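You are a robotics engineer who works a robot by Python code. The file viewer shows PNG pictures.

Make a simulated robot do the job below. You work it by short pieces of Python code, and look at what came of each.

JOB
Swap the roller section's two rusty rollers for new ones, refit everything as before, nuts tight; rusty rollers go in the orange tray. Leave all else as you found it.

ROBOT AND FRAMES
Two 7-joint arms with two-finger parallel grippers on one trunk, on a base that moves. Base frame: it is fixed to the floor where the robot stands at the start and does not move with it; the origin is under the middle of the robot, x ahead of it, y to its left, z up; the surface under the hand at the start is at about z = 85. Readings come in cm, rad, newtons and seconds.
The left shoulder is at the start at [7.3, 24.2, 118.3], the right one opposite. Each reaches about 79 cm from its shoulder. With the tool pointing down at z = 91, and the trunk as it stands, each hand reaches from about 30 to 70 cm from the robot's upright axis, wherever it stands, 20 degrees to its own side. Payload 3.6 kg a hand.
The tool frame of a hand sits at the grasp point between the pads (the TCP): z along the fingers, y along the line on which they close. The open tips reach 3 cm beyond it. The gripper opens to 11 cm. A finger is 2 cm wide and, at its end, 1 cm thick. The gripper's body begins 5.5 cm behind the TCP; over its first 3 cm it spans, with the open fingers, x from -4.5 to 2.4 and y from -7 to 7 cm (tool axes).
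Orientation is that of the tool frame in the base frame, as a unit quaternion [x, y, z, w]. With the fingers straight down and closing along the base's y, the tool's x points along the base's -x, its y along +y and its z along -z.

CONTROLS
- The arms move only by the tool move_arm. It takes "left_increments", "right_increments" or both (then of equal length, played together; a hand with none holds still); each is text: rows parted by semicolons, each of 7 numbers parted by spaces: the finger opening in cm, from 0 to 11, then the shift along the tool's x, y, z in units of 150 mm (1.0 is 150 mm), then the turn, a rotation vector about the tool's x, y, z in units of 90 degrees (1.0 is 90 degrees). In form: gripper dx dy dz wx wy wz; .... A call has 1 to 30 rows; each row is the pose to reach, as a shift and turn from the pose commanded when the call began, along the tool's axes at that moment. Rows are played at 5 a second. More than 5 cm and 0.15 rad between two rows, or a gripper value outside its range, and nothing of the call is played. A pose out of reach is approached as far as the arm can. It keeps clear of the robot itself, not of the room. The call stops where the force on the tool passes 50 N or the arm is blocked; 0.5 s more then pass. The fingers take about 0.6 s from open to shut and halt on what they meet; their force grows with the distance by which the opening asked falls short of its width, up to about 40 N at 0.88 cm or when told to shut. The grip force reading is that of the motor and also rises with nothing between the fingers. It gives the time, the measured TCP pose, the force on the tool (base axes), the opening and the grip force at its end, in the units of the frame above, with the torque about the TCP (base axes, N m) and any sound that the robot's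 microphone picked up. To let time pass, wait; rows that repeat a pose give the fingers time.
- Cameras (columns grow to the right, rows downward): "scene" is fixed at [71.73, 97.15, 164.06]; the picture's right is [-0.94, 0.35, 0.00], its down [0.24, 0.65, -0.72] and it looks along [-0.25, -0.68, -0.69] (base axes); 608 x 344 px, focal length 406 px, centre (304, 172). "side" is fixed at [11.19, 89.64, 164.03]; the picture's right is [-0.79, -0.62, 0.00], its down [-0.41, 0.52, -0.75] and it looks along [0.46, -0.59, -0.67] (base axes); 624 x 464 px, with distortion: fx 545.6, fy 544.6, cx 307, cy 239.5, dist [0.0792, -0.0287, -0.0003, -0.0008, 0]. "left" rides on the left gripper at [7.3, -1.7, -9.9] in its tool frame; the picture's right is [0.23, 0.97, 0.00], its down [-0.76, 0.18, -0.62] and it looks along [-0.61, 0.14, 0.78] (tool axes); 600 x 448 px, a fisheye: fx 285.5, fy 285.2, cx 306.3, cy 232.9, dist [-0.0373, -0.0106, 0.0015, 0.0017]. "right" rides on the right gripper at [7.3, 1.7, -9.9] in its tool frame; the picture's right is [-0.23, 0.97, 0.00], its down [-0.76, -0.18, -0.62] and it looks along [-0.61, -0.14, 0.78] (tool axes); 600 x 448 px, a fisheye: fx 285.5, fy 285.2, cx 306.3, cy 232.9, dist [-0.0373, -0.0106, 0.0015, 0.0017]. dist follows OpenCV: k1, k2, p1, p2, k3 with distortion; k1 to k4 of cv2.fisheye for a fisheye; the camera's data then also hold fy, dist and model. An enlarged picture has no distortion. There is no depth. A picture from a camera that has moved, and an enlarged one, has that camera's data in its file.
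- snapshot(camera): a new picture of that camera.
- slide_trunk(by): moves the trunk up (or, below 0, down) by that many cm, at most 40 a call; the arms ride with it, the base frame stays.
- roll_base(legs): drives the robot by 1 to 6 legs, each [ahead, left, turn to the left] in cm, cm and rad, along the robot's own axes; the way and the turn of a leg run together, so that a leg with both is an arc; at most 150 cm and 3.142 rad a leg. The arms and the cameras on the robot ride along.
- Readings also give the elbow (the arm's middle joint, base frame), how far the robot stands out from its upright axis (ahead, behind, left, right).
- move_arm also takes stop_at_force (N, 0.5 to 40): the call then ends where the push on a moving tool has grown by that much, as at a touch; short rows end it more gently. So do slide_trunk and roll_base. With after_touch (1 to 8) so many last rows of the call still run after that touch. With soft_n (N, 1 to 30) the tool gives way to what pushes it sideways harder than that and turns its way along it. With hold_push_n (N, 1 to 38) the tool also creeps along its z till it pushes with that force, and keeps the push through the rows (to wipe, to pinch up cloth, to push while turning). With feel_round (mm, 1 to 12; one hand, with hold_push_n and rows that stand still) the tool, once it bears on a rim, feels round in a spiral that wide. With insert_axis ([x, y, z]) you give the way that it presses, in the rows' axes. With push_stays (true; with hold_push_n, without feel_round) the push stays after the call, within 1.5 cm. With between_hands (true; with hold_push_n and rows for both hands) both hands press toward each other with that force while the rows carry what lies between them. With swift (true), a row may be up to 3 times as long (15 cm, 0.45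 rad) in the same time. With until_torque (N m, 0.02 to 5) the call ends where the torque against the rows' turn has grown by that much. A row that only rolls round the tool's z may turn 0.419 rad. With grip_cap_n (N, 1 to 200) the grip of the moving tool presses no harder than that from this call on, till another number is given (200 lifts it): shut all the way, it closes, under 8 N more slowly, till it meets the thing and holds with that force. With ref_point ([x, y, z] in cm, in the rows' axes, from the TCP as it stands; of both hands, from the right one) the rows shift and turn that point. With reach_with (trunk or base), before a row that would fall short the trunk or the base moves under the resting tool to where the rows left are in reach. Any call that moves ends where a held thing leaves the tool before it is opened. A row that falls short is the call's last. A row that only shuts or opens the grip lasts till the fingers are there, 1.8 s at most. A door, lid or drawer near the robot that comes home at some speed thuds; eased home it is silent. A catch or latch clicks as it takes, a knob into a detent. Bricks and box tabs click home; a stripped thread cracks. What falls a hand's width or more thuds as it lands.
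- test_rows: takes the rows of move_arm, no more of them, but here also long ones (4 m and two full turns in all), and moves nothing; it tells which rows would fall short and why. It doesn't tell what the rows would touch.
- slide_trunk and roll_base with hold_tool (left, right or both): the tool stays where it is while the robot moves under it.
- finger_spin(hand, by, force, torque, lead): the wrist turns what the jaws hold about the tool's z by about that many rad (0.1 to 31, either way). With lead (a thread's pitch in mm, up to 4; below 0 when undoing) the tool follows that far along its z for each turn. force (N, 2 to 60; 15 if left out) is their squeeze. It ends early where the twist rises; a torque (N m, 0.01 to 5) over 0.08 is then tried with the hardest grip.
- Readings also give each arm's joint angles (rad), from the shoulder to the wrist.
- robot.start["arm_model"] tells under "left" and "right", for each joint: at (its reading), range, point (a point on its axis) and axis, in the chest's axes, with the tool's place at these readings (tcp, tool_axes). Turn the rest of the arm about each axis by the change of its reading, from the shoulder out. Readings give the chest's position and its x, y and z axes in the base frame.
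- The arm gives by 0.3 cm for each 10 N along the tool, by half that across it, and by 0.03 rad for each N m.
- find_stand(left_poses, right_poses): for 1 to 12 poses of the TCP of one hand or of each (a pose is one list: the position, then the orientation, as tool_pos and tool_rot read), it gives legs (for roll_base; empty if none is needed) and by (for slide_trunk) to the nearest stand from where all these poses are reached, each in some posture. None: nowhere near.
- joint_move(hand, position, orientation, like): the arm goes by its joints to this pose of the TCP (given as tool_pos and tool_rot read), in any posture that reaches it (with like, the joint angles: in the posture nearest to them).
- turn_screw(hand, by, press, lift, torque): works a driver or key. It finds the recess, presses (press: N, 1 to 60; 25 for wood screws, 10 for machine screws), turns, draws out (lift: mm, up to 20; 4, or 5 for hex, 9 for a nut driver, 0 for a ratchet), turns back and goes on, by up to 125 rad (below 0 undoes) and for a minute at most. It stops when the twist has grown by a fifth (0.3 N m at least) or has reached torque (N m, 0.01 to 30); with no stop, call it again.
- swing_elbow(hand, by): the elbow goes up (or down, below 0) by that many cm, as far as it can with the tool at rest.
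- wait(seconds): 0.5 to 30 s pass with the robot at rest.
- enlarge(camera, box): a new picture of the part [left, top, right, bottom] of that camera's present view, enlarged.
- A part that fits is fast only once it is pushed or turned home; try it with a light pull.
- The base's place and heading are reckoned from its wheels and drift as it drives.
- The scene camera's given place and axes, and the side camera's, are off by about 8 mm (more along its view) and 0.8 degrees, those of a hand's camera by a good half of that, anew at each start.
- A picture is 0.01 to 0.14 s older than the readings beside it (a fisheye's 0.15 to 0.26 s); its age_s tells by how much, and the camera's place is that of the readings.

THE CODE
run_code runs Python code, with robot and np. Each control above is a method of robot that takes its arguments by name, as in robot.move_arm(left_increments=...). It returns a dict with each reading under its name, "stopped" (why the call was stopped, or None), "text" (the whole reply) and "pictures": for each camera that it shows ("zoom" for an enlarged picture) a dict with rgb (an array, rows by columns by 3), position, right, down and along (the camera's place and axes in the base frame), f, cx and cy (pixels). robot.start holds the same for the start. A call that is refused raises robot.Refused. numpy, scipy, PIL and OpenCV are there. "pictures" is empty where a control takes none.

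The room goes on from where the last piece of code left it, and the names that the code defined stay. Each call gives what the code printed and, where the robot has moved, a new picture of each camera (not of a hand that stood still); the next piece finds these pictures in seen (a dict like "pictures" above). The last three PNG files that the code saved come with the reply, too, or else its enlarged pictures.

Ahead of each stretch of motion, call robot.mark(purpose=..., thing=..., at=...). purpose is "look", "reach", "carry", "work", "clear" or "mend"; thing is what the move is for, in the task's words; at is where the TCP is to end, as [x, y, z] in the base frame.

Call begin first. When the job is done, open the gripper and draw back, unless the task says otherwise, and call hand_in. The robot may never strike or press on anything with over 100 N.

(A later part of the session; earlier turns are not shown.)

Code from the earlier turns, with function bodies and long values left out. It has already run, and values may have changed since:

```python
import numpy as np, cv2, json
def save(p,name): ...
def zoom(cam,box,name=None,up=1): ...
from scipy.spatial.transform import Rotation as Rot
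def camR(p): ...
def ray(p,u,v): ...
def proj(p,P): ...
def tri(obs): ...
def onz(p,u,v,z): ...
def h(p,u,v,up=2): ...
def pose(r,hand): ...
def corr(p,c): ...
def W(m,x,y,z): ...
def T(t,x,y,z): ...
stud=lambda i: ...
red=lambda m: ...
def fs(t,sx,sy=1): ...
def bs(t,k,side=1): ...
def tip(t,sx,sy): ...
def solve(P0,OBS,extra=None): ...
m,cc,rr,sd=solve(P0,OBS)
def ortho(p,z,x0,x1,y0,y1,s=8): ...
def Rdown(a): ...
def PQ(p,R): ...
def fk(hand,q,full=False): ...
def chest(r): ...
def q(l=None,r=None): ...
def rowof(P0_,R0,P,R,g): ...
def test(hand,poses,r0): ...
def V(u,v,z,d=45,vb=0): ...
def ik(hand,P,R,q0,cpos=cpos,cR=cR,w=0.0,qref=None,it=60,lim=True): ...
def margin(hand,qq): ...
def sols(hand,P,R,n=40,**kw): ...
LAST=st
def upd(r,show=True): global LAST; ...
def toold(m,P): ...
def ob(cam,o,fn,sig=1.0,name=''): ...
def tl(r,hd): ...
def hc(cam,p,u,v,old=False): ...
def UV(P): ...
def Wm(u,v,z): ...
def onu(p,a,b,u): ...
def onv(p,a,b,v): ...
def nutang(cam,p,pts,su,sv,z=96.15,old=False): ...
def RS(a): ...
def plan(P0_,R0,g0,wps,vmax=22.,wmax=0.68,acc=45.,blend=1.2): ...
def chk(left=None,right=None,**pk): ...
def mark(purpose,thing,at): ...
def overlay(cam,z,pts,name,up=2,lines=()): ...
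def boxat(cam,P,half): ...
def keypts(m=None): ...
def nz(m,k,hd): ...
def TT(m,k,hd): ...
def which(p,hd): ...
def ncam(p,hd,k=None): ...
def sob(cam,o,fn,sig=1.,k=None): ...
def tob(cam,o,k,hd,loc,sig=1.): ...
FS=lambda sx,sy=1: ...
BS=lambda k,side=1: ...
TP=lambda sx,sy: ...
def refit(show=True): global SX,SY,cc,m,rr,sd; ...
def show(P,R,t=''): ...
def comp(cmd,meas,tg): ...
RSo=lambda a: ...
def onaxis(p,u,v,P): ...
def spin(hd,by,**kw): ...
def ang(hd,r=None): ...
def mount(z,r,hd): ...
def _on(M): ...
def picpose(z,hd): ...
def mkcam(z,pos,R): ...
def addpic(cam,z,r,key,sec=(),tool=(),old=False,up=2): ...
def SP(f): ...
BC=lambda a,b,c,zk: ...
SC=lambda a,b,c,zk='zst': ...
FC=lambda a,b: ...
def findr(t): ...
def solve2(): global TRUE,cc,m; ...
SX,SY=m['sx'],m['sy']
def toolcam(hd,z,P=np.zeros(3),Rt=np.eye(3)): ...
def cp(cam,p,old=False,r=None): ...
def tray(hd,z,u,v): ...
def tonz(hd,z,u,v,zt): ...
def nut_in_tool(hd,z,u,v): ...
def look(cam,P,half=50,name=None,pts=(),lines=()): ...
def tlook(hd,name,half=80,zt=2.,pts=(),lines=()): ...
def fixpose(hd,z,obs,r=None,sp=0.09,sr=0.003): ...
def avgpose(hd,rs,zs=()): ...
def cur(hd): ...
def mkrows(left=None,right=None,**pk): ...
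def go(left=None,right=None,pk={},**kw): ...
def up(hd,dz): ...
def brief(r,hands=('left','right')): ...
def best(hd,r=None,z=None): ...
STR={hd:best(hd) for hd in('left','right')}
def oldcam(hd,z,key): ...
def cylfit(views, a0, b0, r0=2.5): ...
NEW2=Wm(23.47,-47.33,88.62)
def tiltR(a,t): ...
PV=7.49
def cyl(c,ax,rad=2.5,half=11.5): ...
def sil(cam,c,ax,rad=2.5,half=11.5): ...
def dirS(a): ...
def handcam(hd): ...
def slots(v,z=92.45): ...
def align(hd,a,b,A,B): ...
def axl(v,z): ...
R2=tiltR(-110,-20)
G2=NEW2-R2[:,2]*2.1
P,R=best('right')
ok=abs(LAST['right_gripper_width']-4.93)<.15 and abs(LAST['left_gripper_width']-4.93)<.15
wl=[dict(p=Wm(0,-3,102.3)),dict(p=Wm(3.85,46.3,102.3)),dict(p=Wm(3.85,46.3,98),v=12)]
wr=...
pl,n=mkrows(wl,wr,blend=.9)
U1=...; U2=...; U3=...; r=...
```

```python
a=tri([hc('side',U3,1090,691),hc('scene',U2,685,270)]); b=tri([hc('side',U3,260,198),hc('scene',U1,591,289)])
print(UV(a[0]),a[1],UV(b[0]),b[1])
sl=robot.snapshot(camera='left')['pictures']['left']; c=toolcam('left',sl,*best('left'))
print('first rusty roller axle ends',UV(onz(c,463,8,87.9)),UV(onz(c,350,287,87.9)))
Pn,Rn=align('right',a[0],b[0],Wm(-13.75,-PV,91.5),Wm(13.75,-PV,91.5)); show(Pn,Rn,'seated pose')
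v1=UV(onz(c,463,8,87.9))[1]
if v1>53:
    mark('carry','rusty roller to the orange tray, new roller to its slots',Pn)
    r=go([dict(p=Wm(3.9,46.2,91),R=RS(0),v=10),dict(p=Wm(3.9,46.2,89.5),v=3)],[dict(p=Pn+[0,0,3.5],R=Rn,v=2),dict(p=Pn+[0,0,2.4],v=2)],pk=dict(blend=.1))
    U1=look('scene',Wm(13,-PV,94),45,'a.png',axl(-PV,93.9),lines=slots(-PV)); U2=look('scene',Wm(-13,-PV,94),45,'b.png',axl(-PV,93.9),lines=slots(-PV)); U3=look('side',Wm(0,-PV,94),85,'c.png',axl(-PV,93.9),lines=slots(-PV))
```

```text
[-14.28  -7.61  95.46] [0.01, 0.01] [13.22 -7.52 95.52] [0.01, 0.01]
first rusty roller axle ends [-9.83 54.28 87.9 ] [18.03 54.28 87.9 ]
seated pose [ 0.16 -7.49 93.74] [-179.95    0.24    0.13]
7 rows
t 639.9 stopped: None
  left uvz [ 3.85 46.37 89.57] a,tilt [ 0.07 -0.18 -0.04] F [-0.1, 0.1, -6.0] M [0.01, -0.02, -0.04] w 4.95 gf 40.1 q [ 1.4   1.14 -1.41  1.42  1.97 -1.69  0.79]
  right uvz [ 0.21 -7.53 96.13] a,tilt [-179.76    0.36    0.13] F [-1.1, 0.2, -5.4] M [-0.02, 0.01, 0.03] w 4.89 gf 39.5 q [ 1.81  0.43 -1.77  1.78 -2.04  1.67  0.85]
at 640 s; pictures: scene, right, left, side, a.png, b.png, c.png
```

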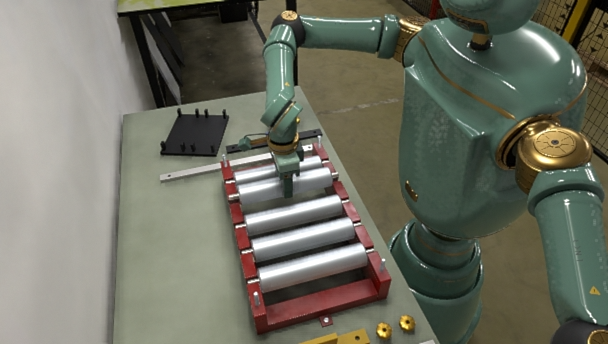

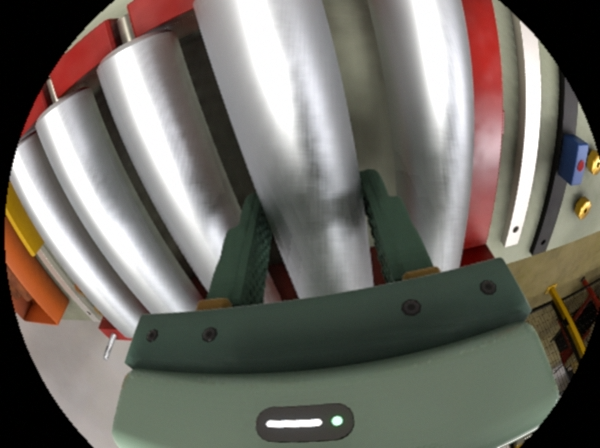

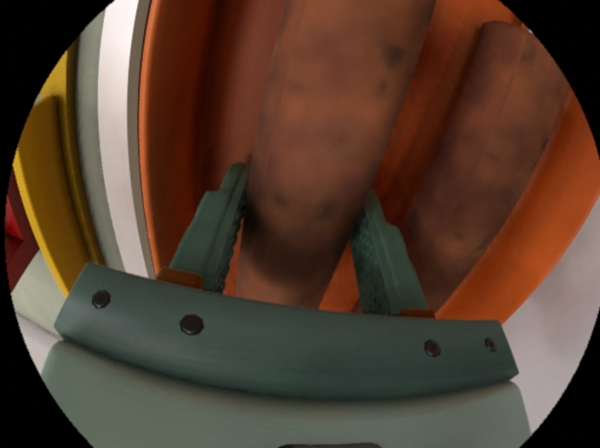

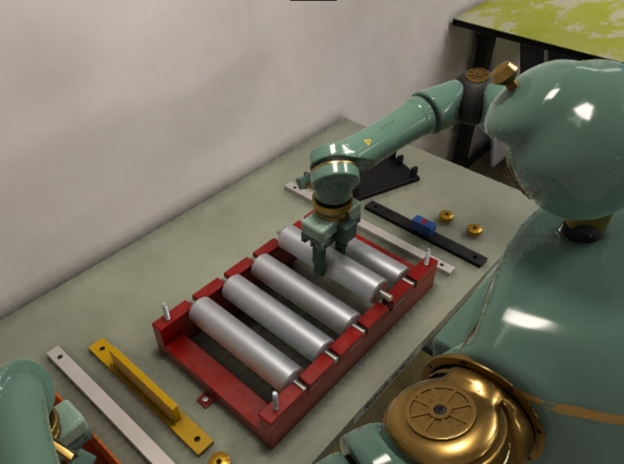

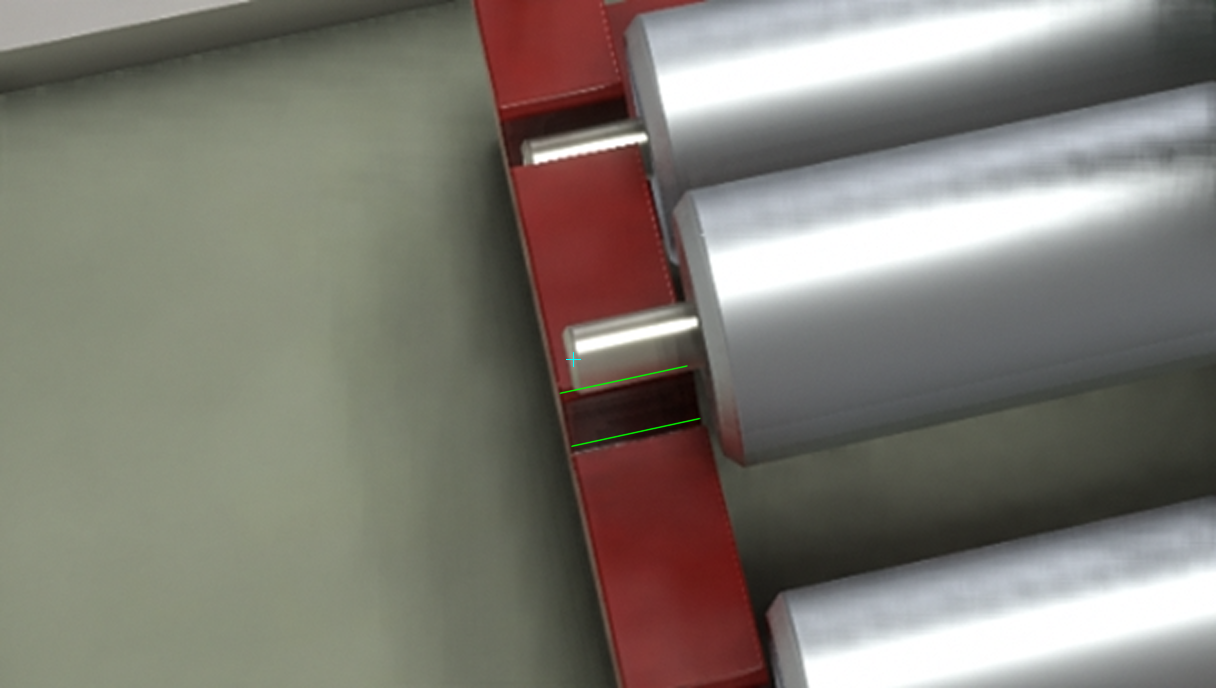

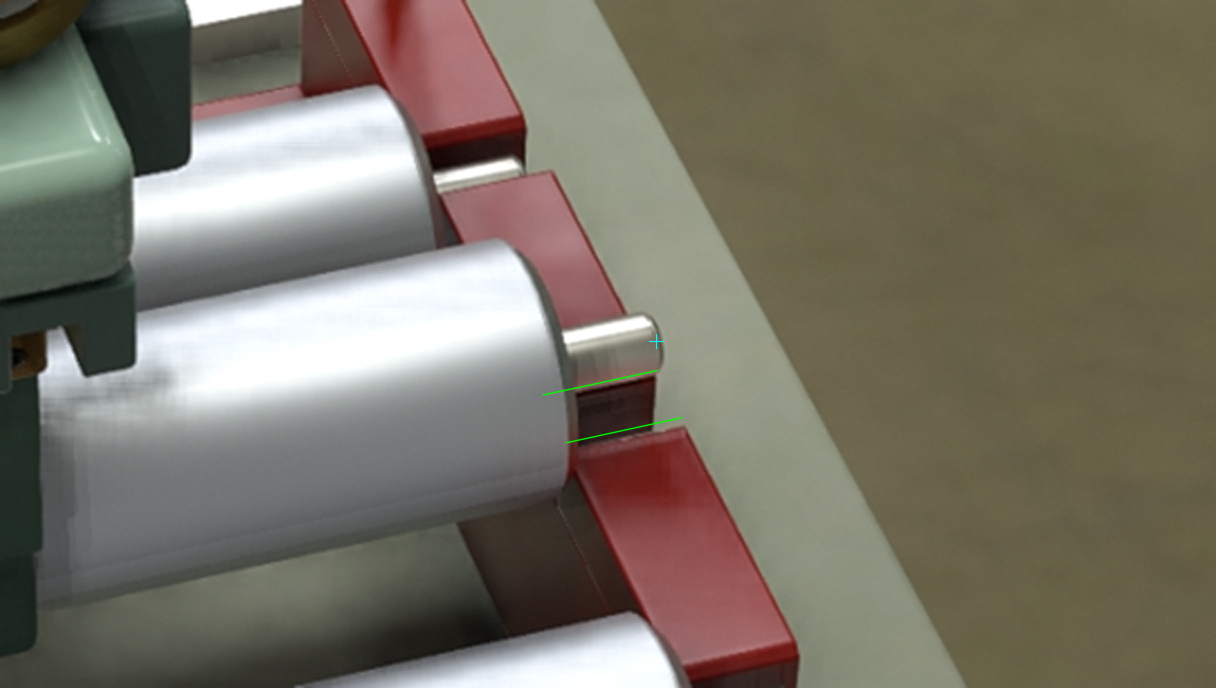

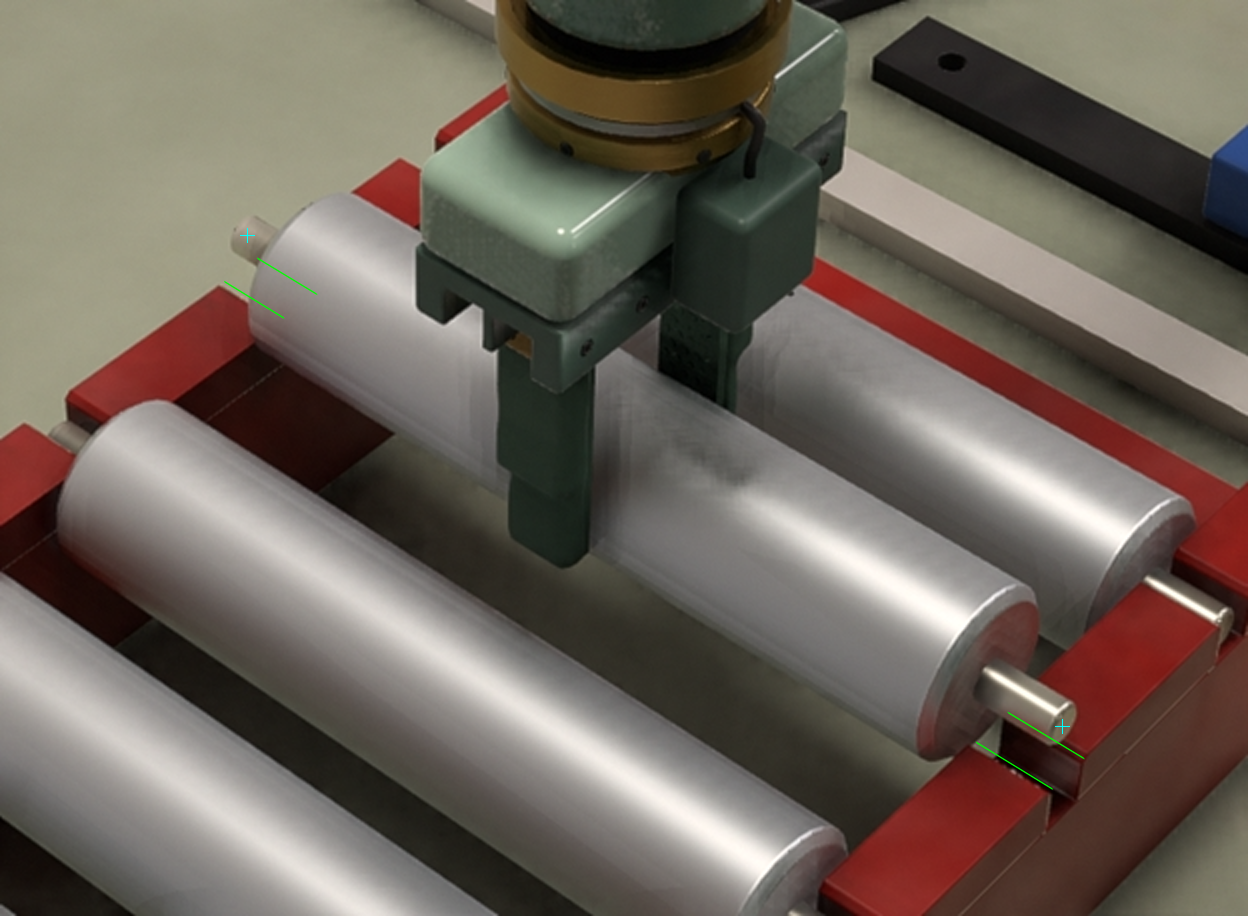

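```python
r=go([dict(p=up('left',-.22),v=1,hold=1),dict(g=6.2,hold=1)],[dict(p=up('right',-2.55)+Wm(-.03,.04,0)-Wm(0,0,0),v=2.4)],stop_at_force=14)
U1=look('scene',Wm(0,0,92),110,'a.png',axl(-PV,91.5)); U3=look('side',Wm(0,-PV,94),85,'c.png',axl(-PV,91.5))
```

```text
6 rows
t 642.0 stopped: None
  left uvz [ 3.79 46.38 89.45] a,tilt [-0.09  0.09  0.03] F [-0.5, -0.3, 0.6] M [0.0, 0.0, 0.03] w 6.23 gf 0.0 q [ 1.39  1.13 -1.42  1.41  1.97 -1.69  0.78]
  right uvz [ 0.31 -7.43 93.66] a,tilt [179.89   0.02   0.05] F [0.2, -2.0, -0.7] M [-0.04, 0.03, -0.1] w 4.89 gf 39.9 q [ 1.76  0.42 -1.79  1.76 -2.06  1.63  0.86]
at 642 s; pictures: scene, right, left, side, a.png, c.png
```

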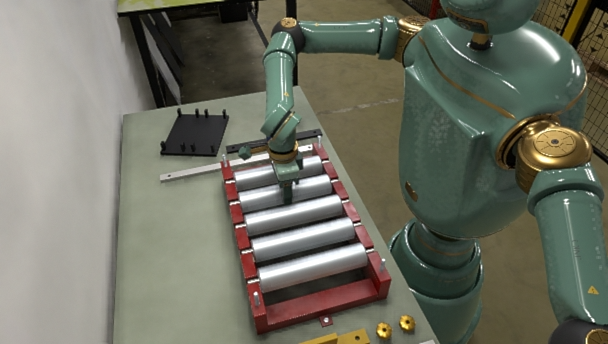

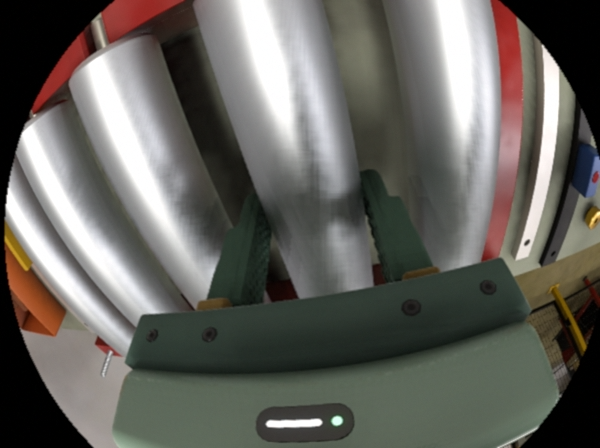

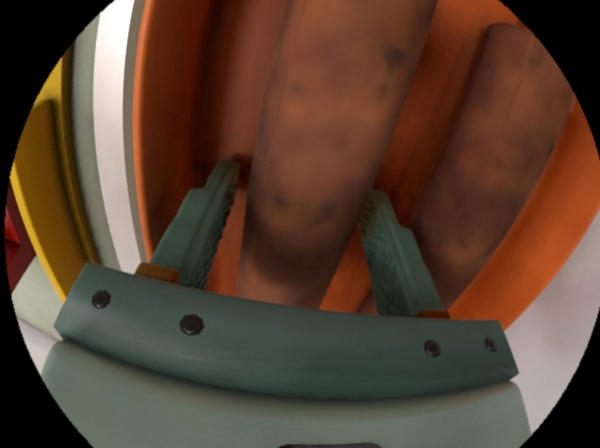

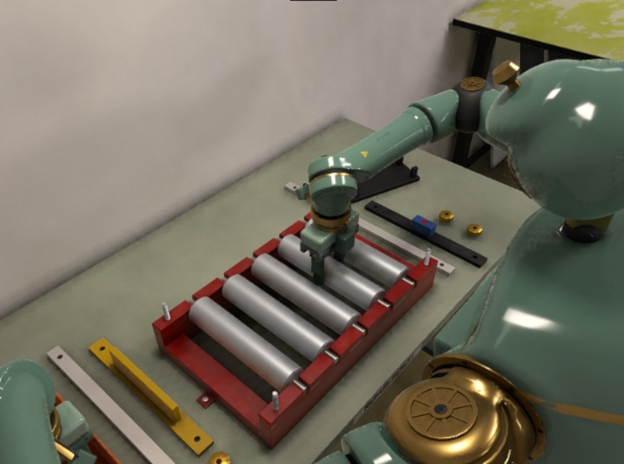

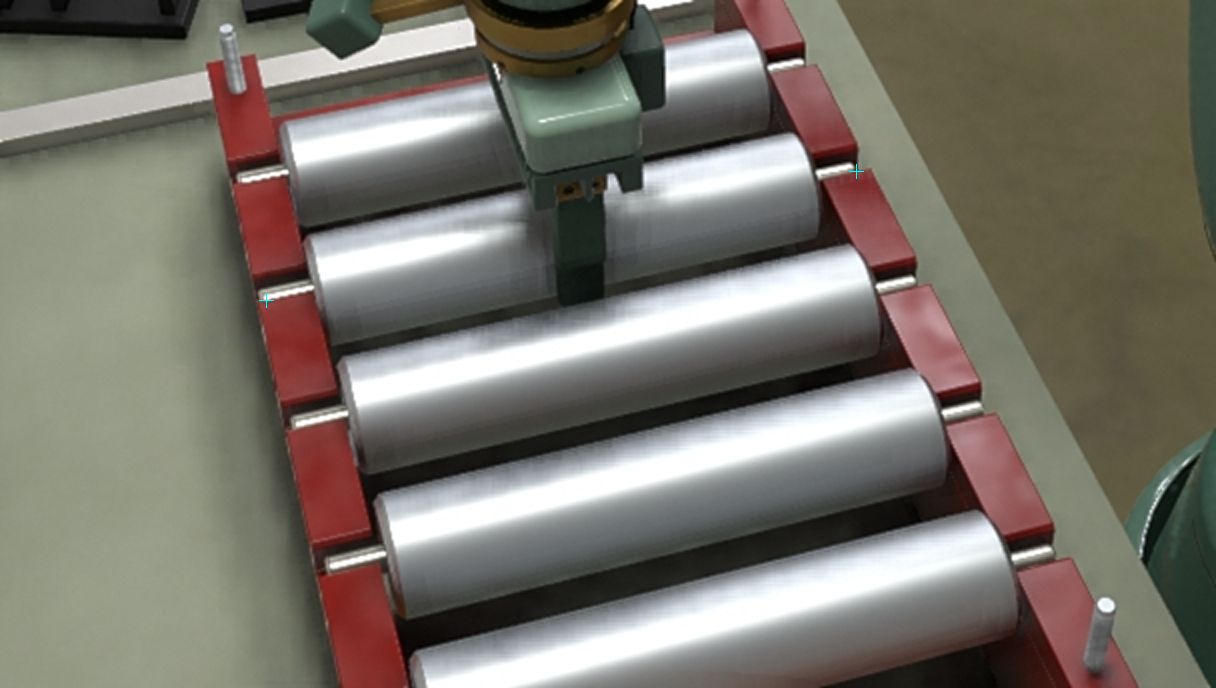

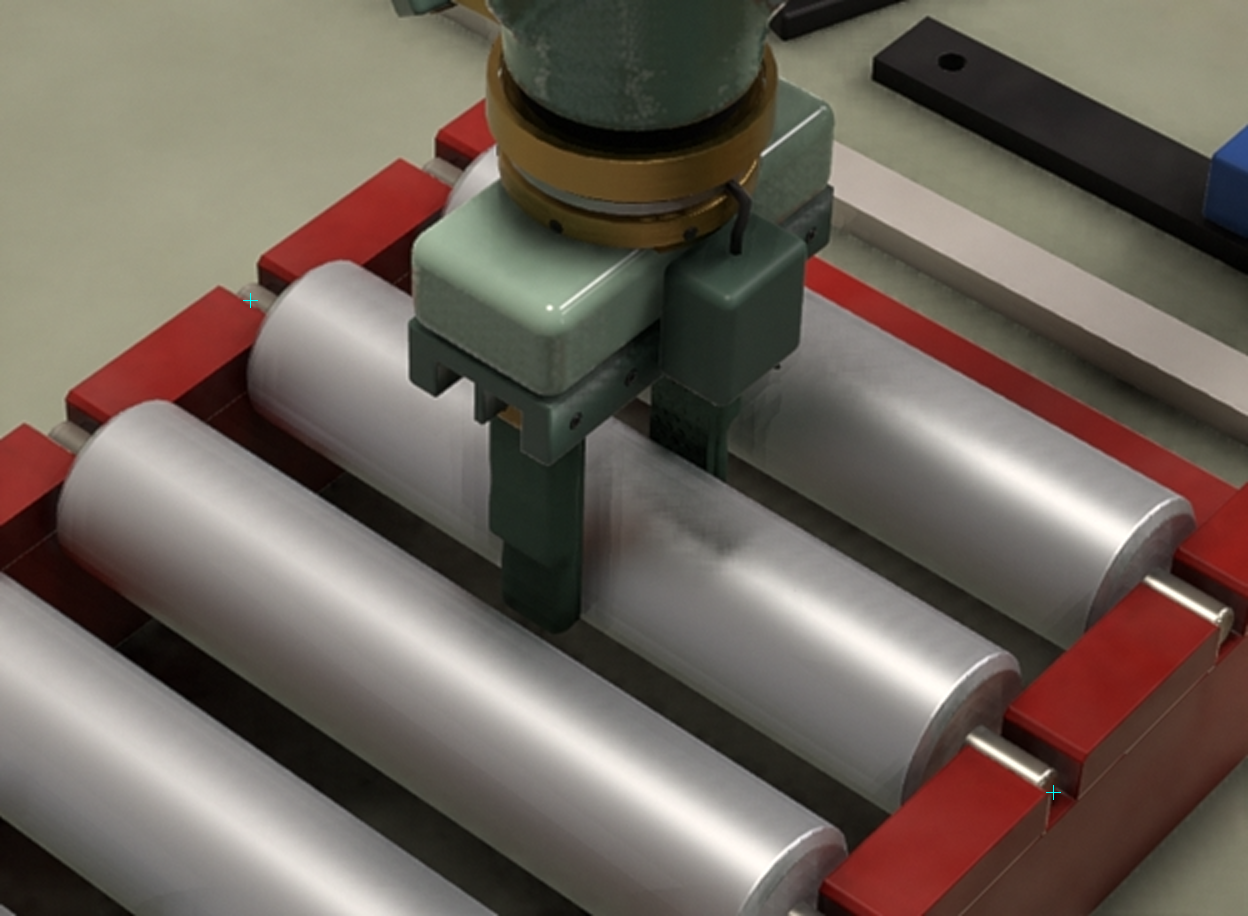

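```python
def dS(du,dv,dz=0): return Wm(du,dv,dz)-Wm(0,0,0)
mark('clear','new roller',up('right',0))
r=go(right=[dict(p=cur('right')[0]+dS(-.17,-.04),v=1.5,hold=0),dict(g=6.0,hold=1)])
for hd in STR: show(*STR[hd],hd)
SL=STR['left'][0].copy(); SR=STR['right'][0].copy(); SL[2]=SR[2]=88.3
wl=[dict(p=up('left',5),v=10),dict(p=Wm(3.3,44.5,97)),dict(p=SL+[0,0,8.3],R=RS(0),g=3.4),dict(p=SL,v=7)]
wr=[dict(p=up('right',4),v=10),dict(p=Wm(0.5,-10,100)),dict(p=SR+[0,0,11.5],R=RS(-179.6),g=3.4),dict(p=SR+[0,0,4],v=12),dict(p=SR,v=6)]
r=chk(wl,wr,blend=.7)
def striplines2(P,R,off):
    c=P+R[:,0]*off; c[2]=m['zt']+1.14; x=R[:,0]*[1,1,0]; y=R[:,1]*[1,1,0]
    return [c+s*m['stw']*y+np.outer(np.linspace(-23,23,47),x) for s in(-1,1)]
if 'every row' in r['text']:
    mark('reach','keeper strips',SL)
    r=go(wl,wr,pk=dict(blend=.7))
    U1=tlook('left','a.png',110,lines=striplines2(*STR['left'],-3.89)); U2=tlook('right','b.png',110,lines=striplines2(*STR['right'],3.85))
    U3=look('scene',Wm(0,0,92),110,'c.png',axl(-PV,91.5)+axl(PV,91.5))
```

```text
2 rows
t 643.0 stopped: None
  right uvz [ 0.04 -7.32 93.54] a,tilt [179.97   0.04   0.02] F [0.2, 1.0, -0.6] M [0.01, -0.04, 0.02] w 6.01 gf 0.1 q [ 1.76  0.42 -1.79  1.77 -2.07  1.63  0.87]
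left [ 0.72 35.34 88.18] [ 0.03 -0.13 -0.27]
right [  4.12 -28.52  88.12] [-179.52    0.43   -0.05]
15 rows: every row is in reach
15 rows
t 646.4 stopped: None
  left uvz [ 0.63 35.33 88.21] a,tilt [ 0.01 -0.14 -0.24] F [-0.4, 0.2, 0.2] M [0.03, 0.01, 0.01] w 3.38 gf 0.1 q [ 1.36  1.1  -1.45  1.76  1.88 -1.68  1.17]
  right uvz [  4.06 -28.48  88.22] a,tilt [-179.63    0.14    0.18] F [-0.1, 0.0, -0.1] M [-0.02, 0.03, 0.01] w 3.37 gf 0.1 q [ 1.69  0.89 -1.88  1.7  -2.06  1.48  0.4 ]
at 646 s; pictures: scene, right, left, side, a.png, b.png, c.png
```

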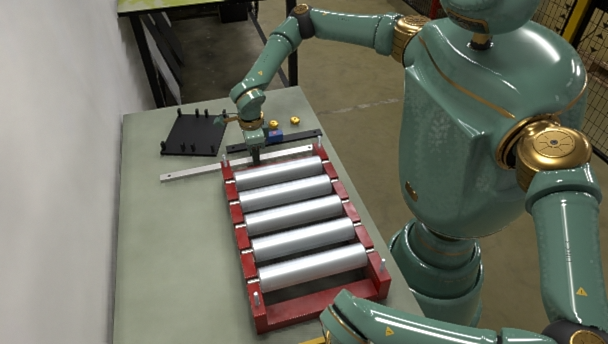

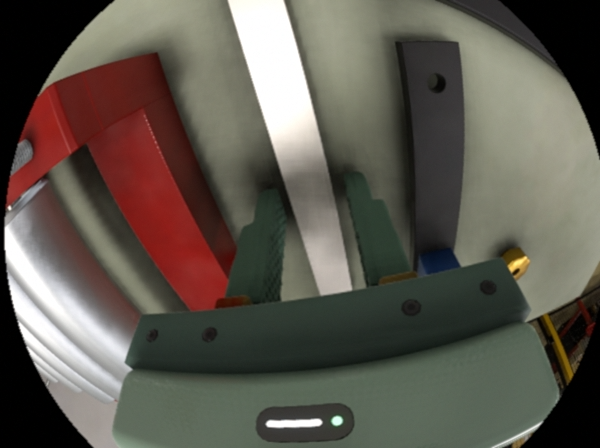

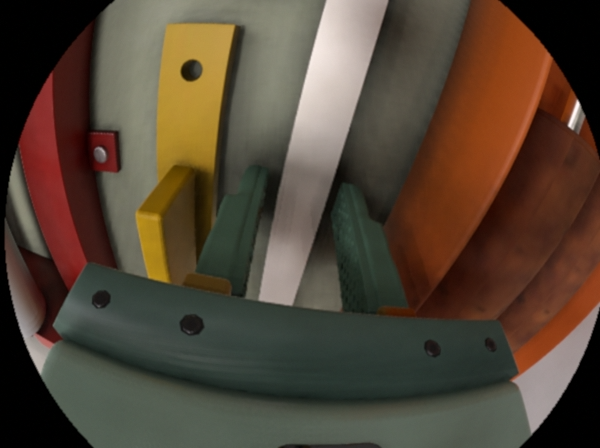

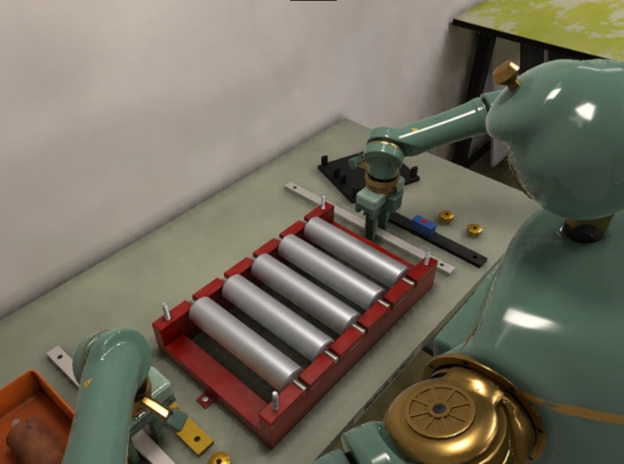

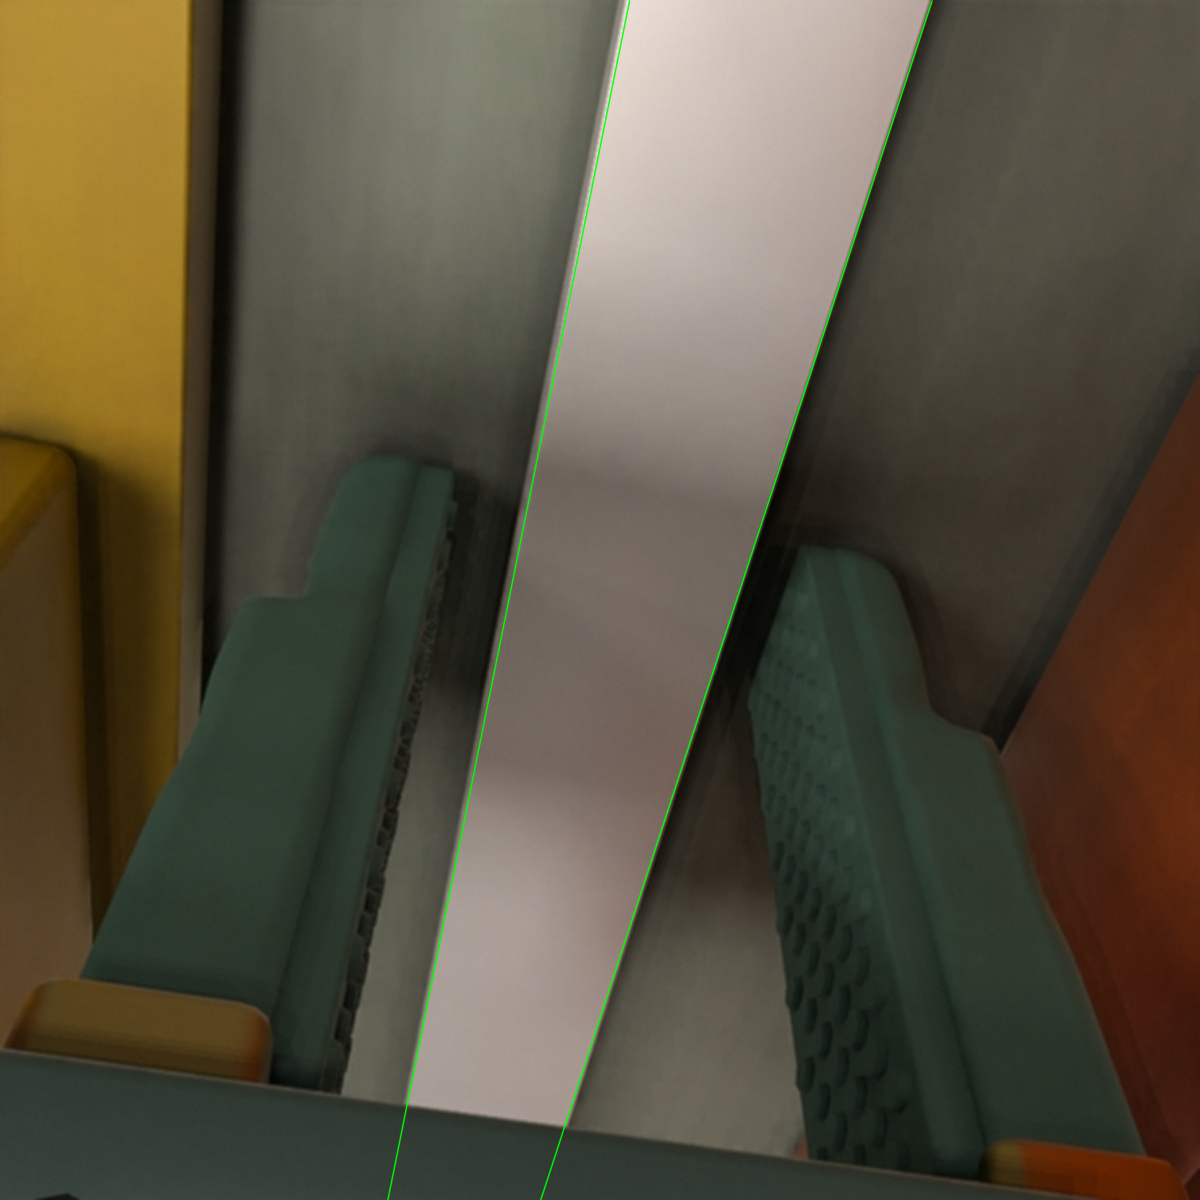

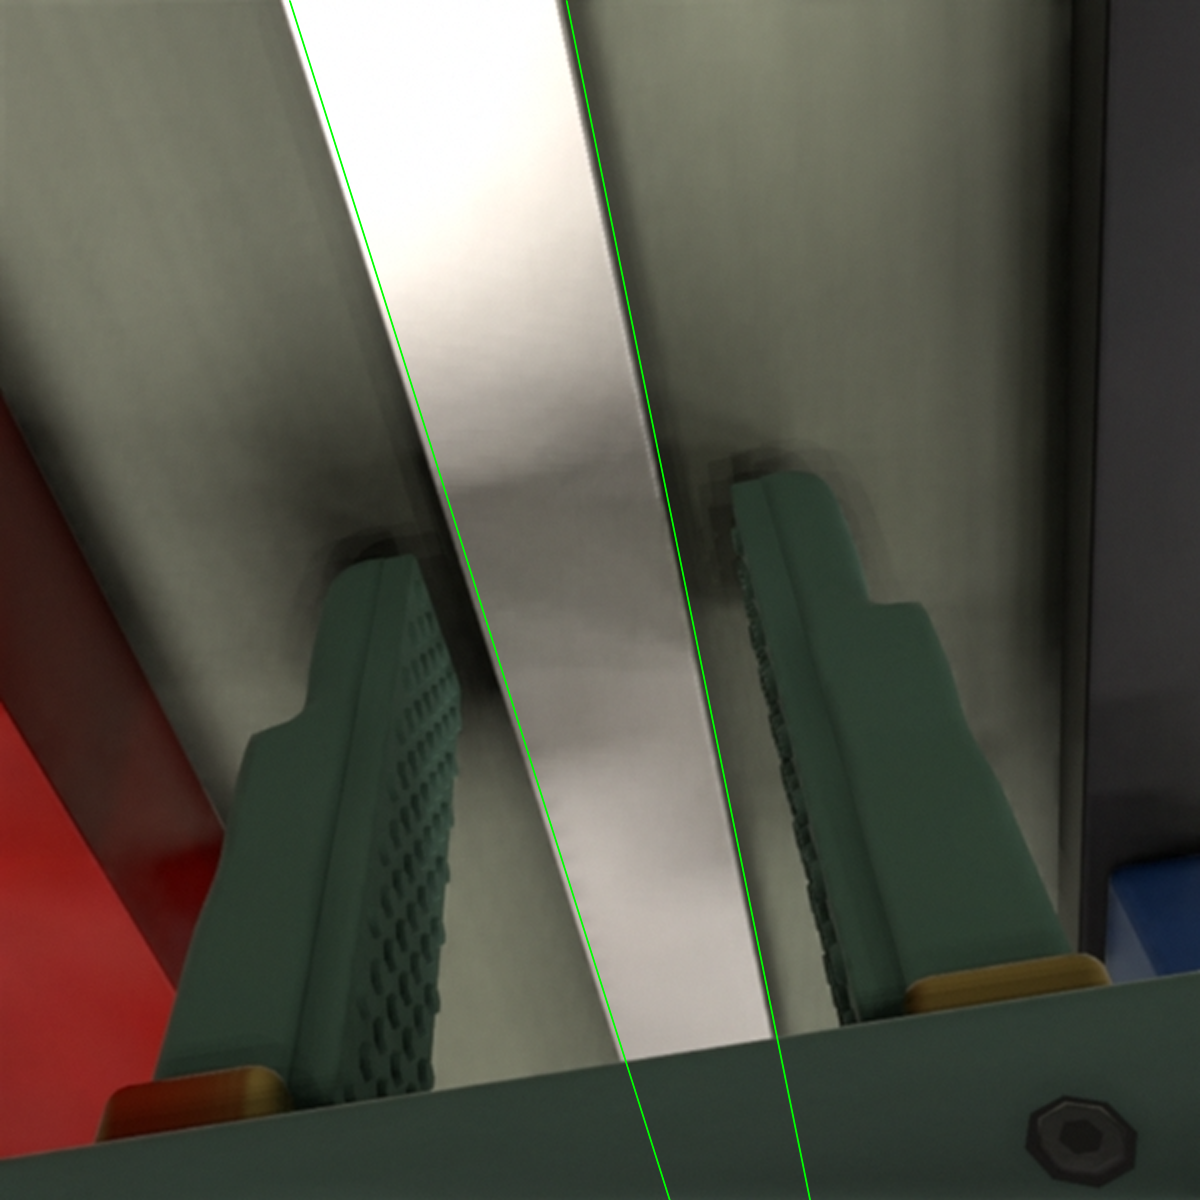

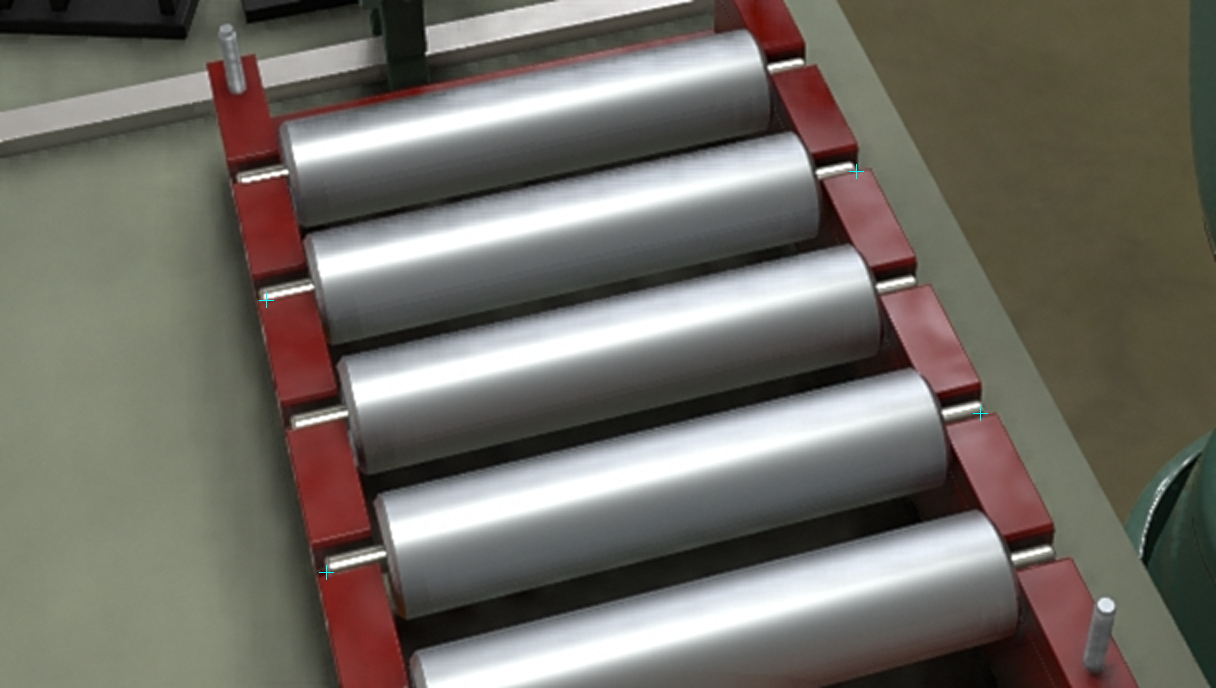

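```python
r=go([dict(g=2.6,hold=1),dict(g=0,hold=1)],[dict(g=2.6,hold=1),dict(g=0,hold=1)])
rG=LAST; PG={hd:best(hd) for hd in('left','right')}
def holes(P,R,off,half,zt): return [P+R@np.array([off+s*half,0,zt]) for s in(-1,1)]
hl=holes(*PG['left'],-3.89,SY,PG['left'][0][2]-86.11); hr=holes(*PG['right'],3.85,SY,PG['right'][0][2]-86.11)
U1=look('side',hl[0],40,'a.png',hl); U2=look('side',(hr[0]+hr[1])/2,100,'b.png',hr+keypts()[:4]); U3=look('scene',Wm(12.9,-7.5,92),40,'c.png')
```

```text
2 rows
t 647.4 stopped: None
  left uvz [ 0.67 35.34 88.24] a,tilt [-0.07 -0.35  0.16] F [-0.04, -0.18, 0.33] M [0.02, 0.04, -0.01] w 2.15 gf 40.0 q [ 1.36  1.09 -1.45  1.76  1.87 -1.68  1.18]
  right uvz [  4.   -28.56  88.27] a,tilt [-179.56    0.11    0.19] F [0.26, 0.02, 0.54] M [-0.01, -0.03, 0.0] w 2.13 gf 40.1 q [ 1.7   0.89 -1.88  1.7  -2.06  1.48  0.4 ]
at 647 s; pictures: scene, right, left, side, a.png, b.png, c.png
```

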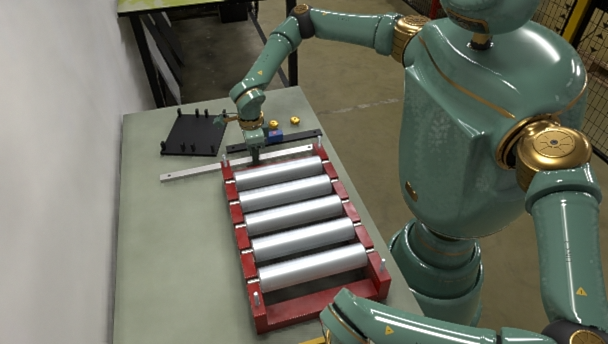

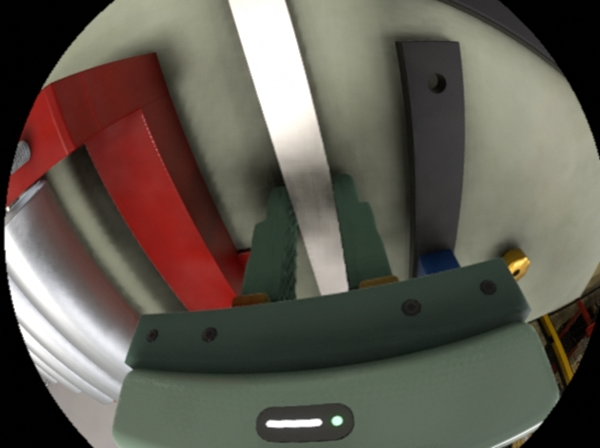

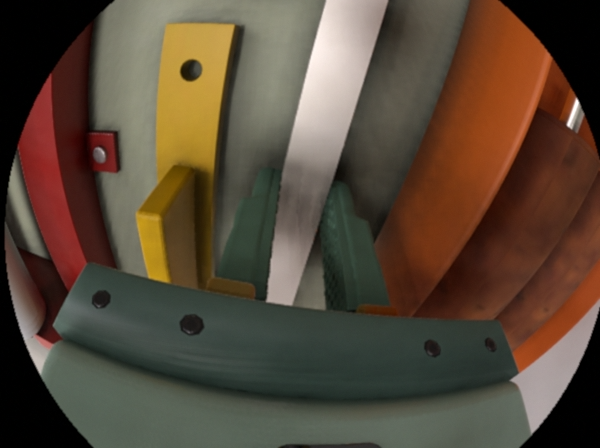

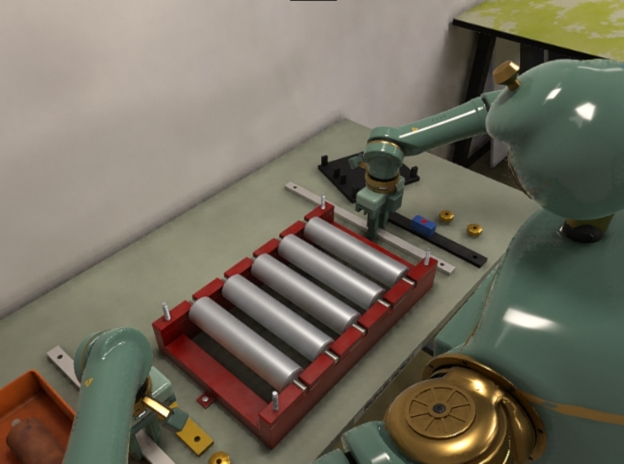

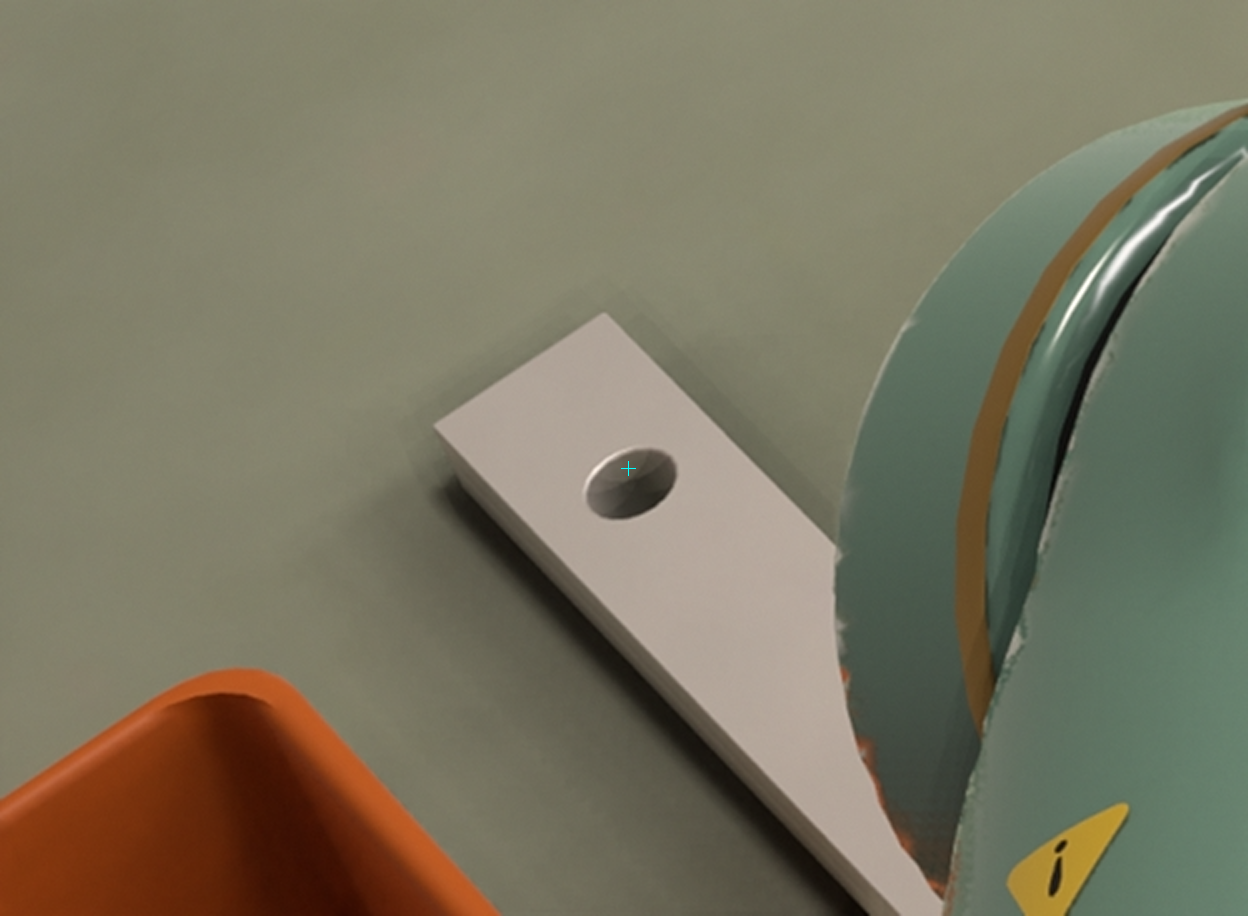

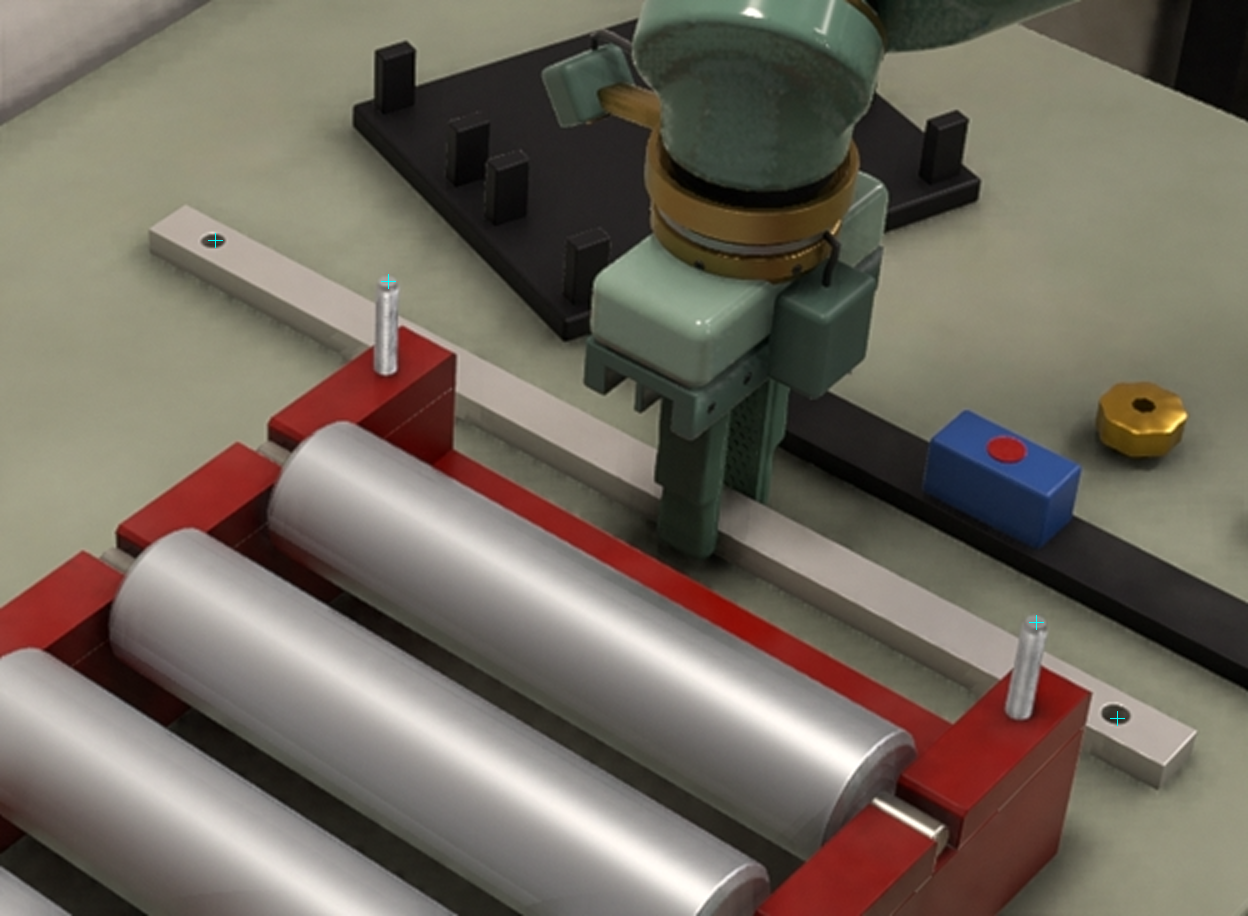

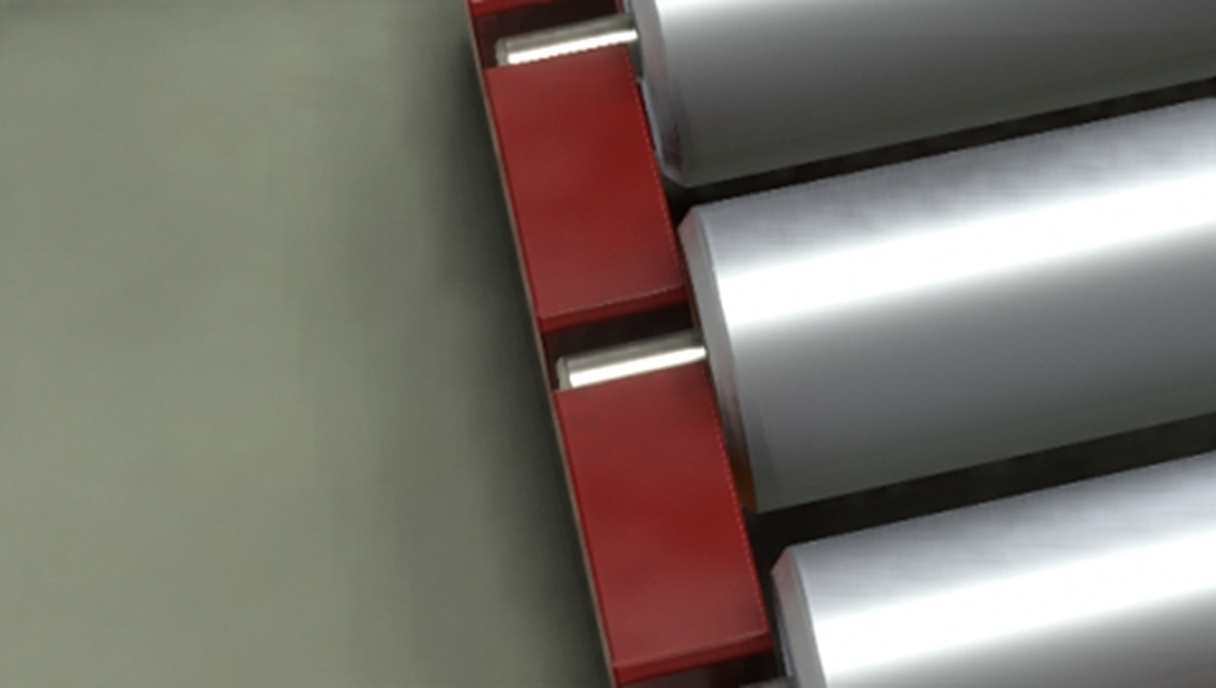

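```python
def intool(hd,X,PR=None):
    P,R=PR or cur(hd); return R.T@(np.array(X)-P)
HR=[intool('right',onz(*hc('side',U2,*uv),86.11),PG['right']) for uv in ((1115,714),(212,240))]
HL0=intool('left',onz(*hc('side',U1,630,483),86.11),PG['left']); print(HR,np.linalg.norm(HR[0]-HR[1]),HL0)
def target(hd,loc,A,B,a0):
    """tool pose (upright roll) that puts tool-frame points loc[0],loc[1] on A,B"""
    R=RS(a0); d0=R@(loc[1]-loc[0]); d0/=np.linalg.norm(d0); d1=(B-A)/np.linalg.norm(B-A); ax=np.cross(d0,d1)
    Q=Rot.from_rotvec(ax/max(np.linalg.norm(ax),1e-9)*np.arcsin(np.linalg.norm(ax))).as_matrix(); R=Q@R
    return (A+B)/2-R@((loc[0]+loc[1])/2),R
Pt,Rt=target('right',HR,Wm(SX,-SY,97.95),Wm(SX,SY,97.95),-90); show(Pt,Rt)
P0_=cur('right')[0]
wr=[dict(p=P0_+[0,0,3],v=8),dict(p=P0_+[0,0,13.4]),dict(p=Wm(12.5,-9,101.8),R=RS(-108)),dict(p=Pt+[0,0,1.6],R=Rt),dict(p=Pt,v=3)]
r=chk(right=wr,blend=.7)
if 'every row' in r['text']:
    mark('carry','far keeper strip',Pt)
    r=go(right=wr,pk=dict(blend=.7))
    tg=[Wm(SX,s*SY,97.95) for s in(-1,1)]+keypts()[:4]
    U1=look('side',Wm(SX,-SY,97),35,'a.png',tg); U2=look('side',Wm(SX,SY,97),35,'b.png',tg); U3=look('scene',Wm(SX,SY,97),35,'c.png',tg)
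```

```text
[array([-16.53,   0.07,   2.13]), array([24.51, -0.03,  2.22])] 41.032042833871564 [-24.31   0.06   2.28]
 [ 12.87  -4.   100.11] [-90.13   0.12   0.01]
20 rows: every row is in reach
20 rows
t 651.7 stopped: None
  right uvz [ 13.02  -4.17 100.1 ] a,tilt [-90.26   0.17   0.05] F [0.4, 0.8, -3.6] M [-0.16, 0.01, 0.01] w 2.13 gf 40.0 q [ 1.9   0.1  -1.88  1.01 -1.78  1.7  -1.21]
at 652 s; pictures: scene, right, side, a.png, b.png, c.png
```

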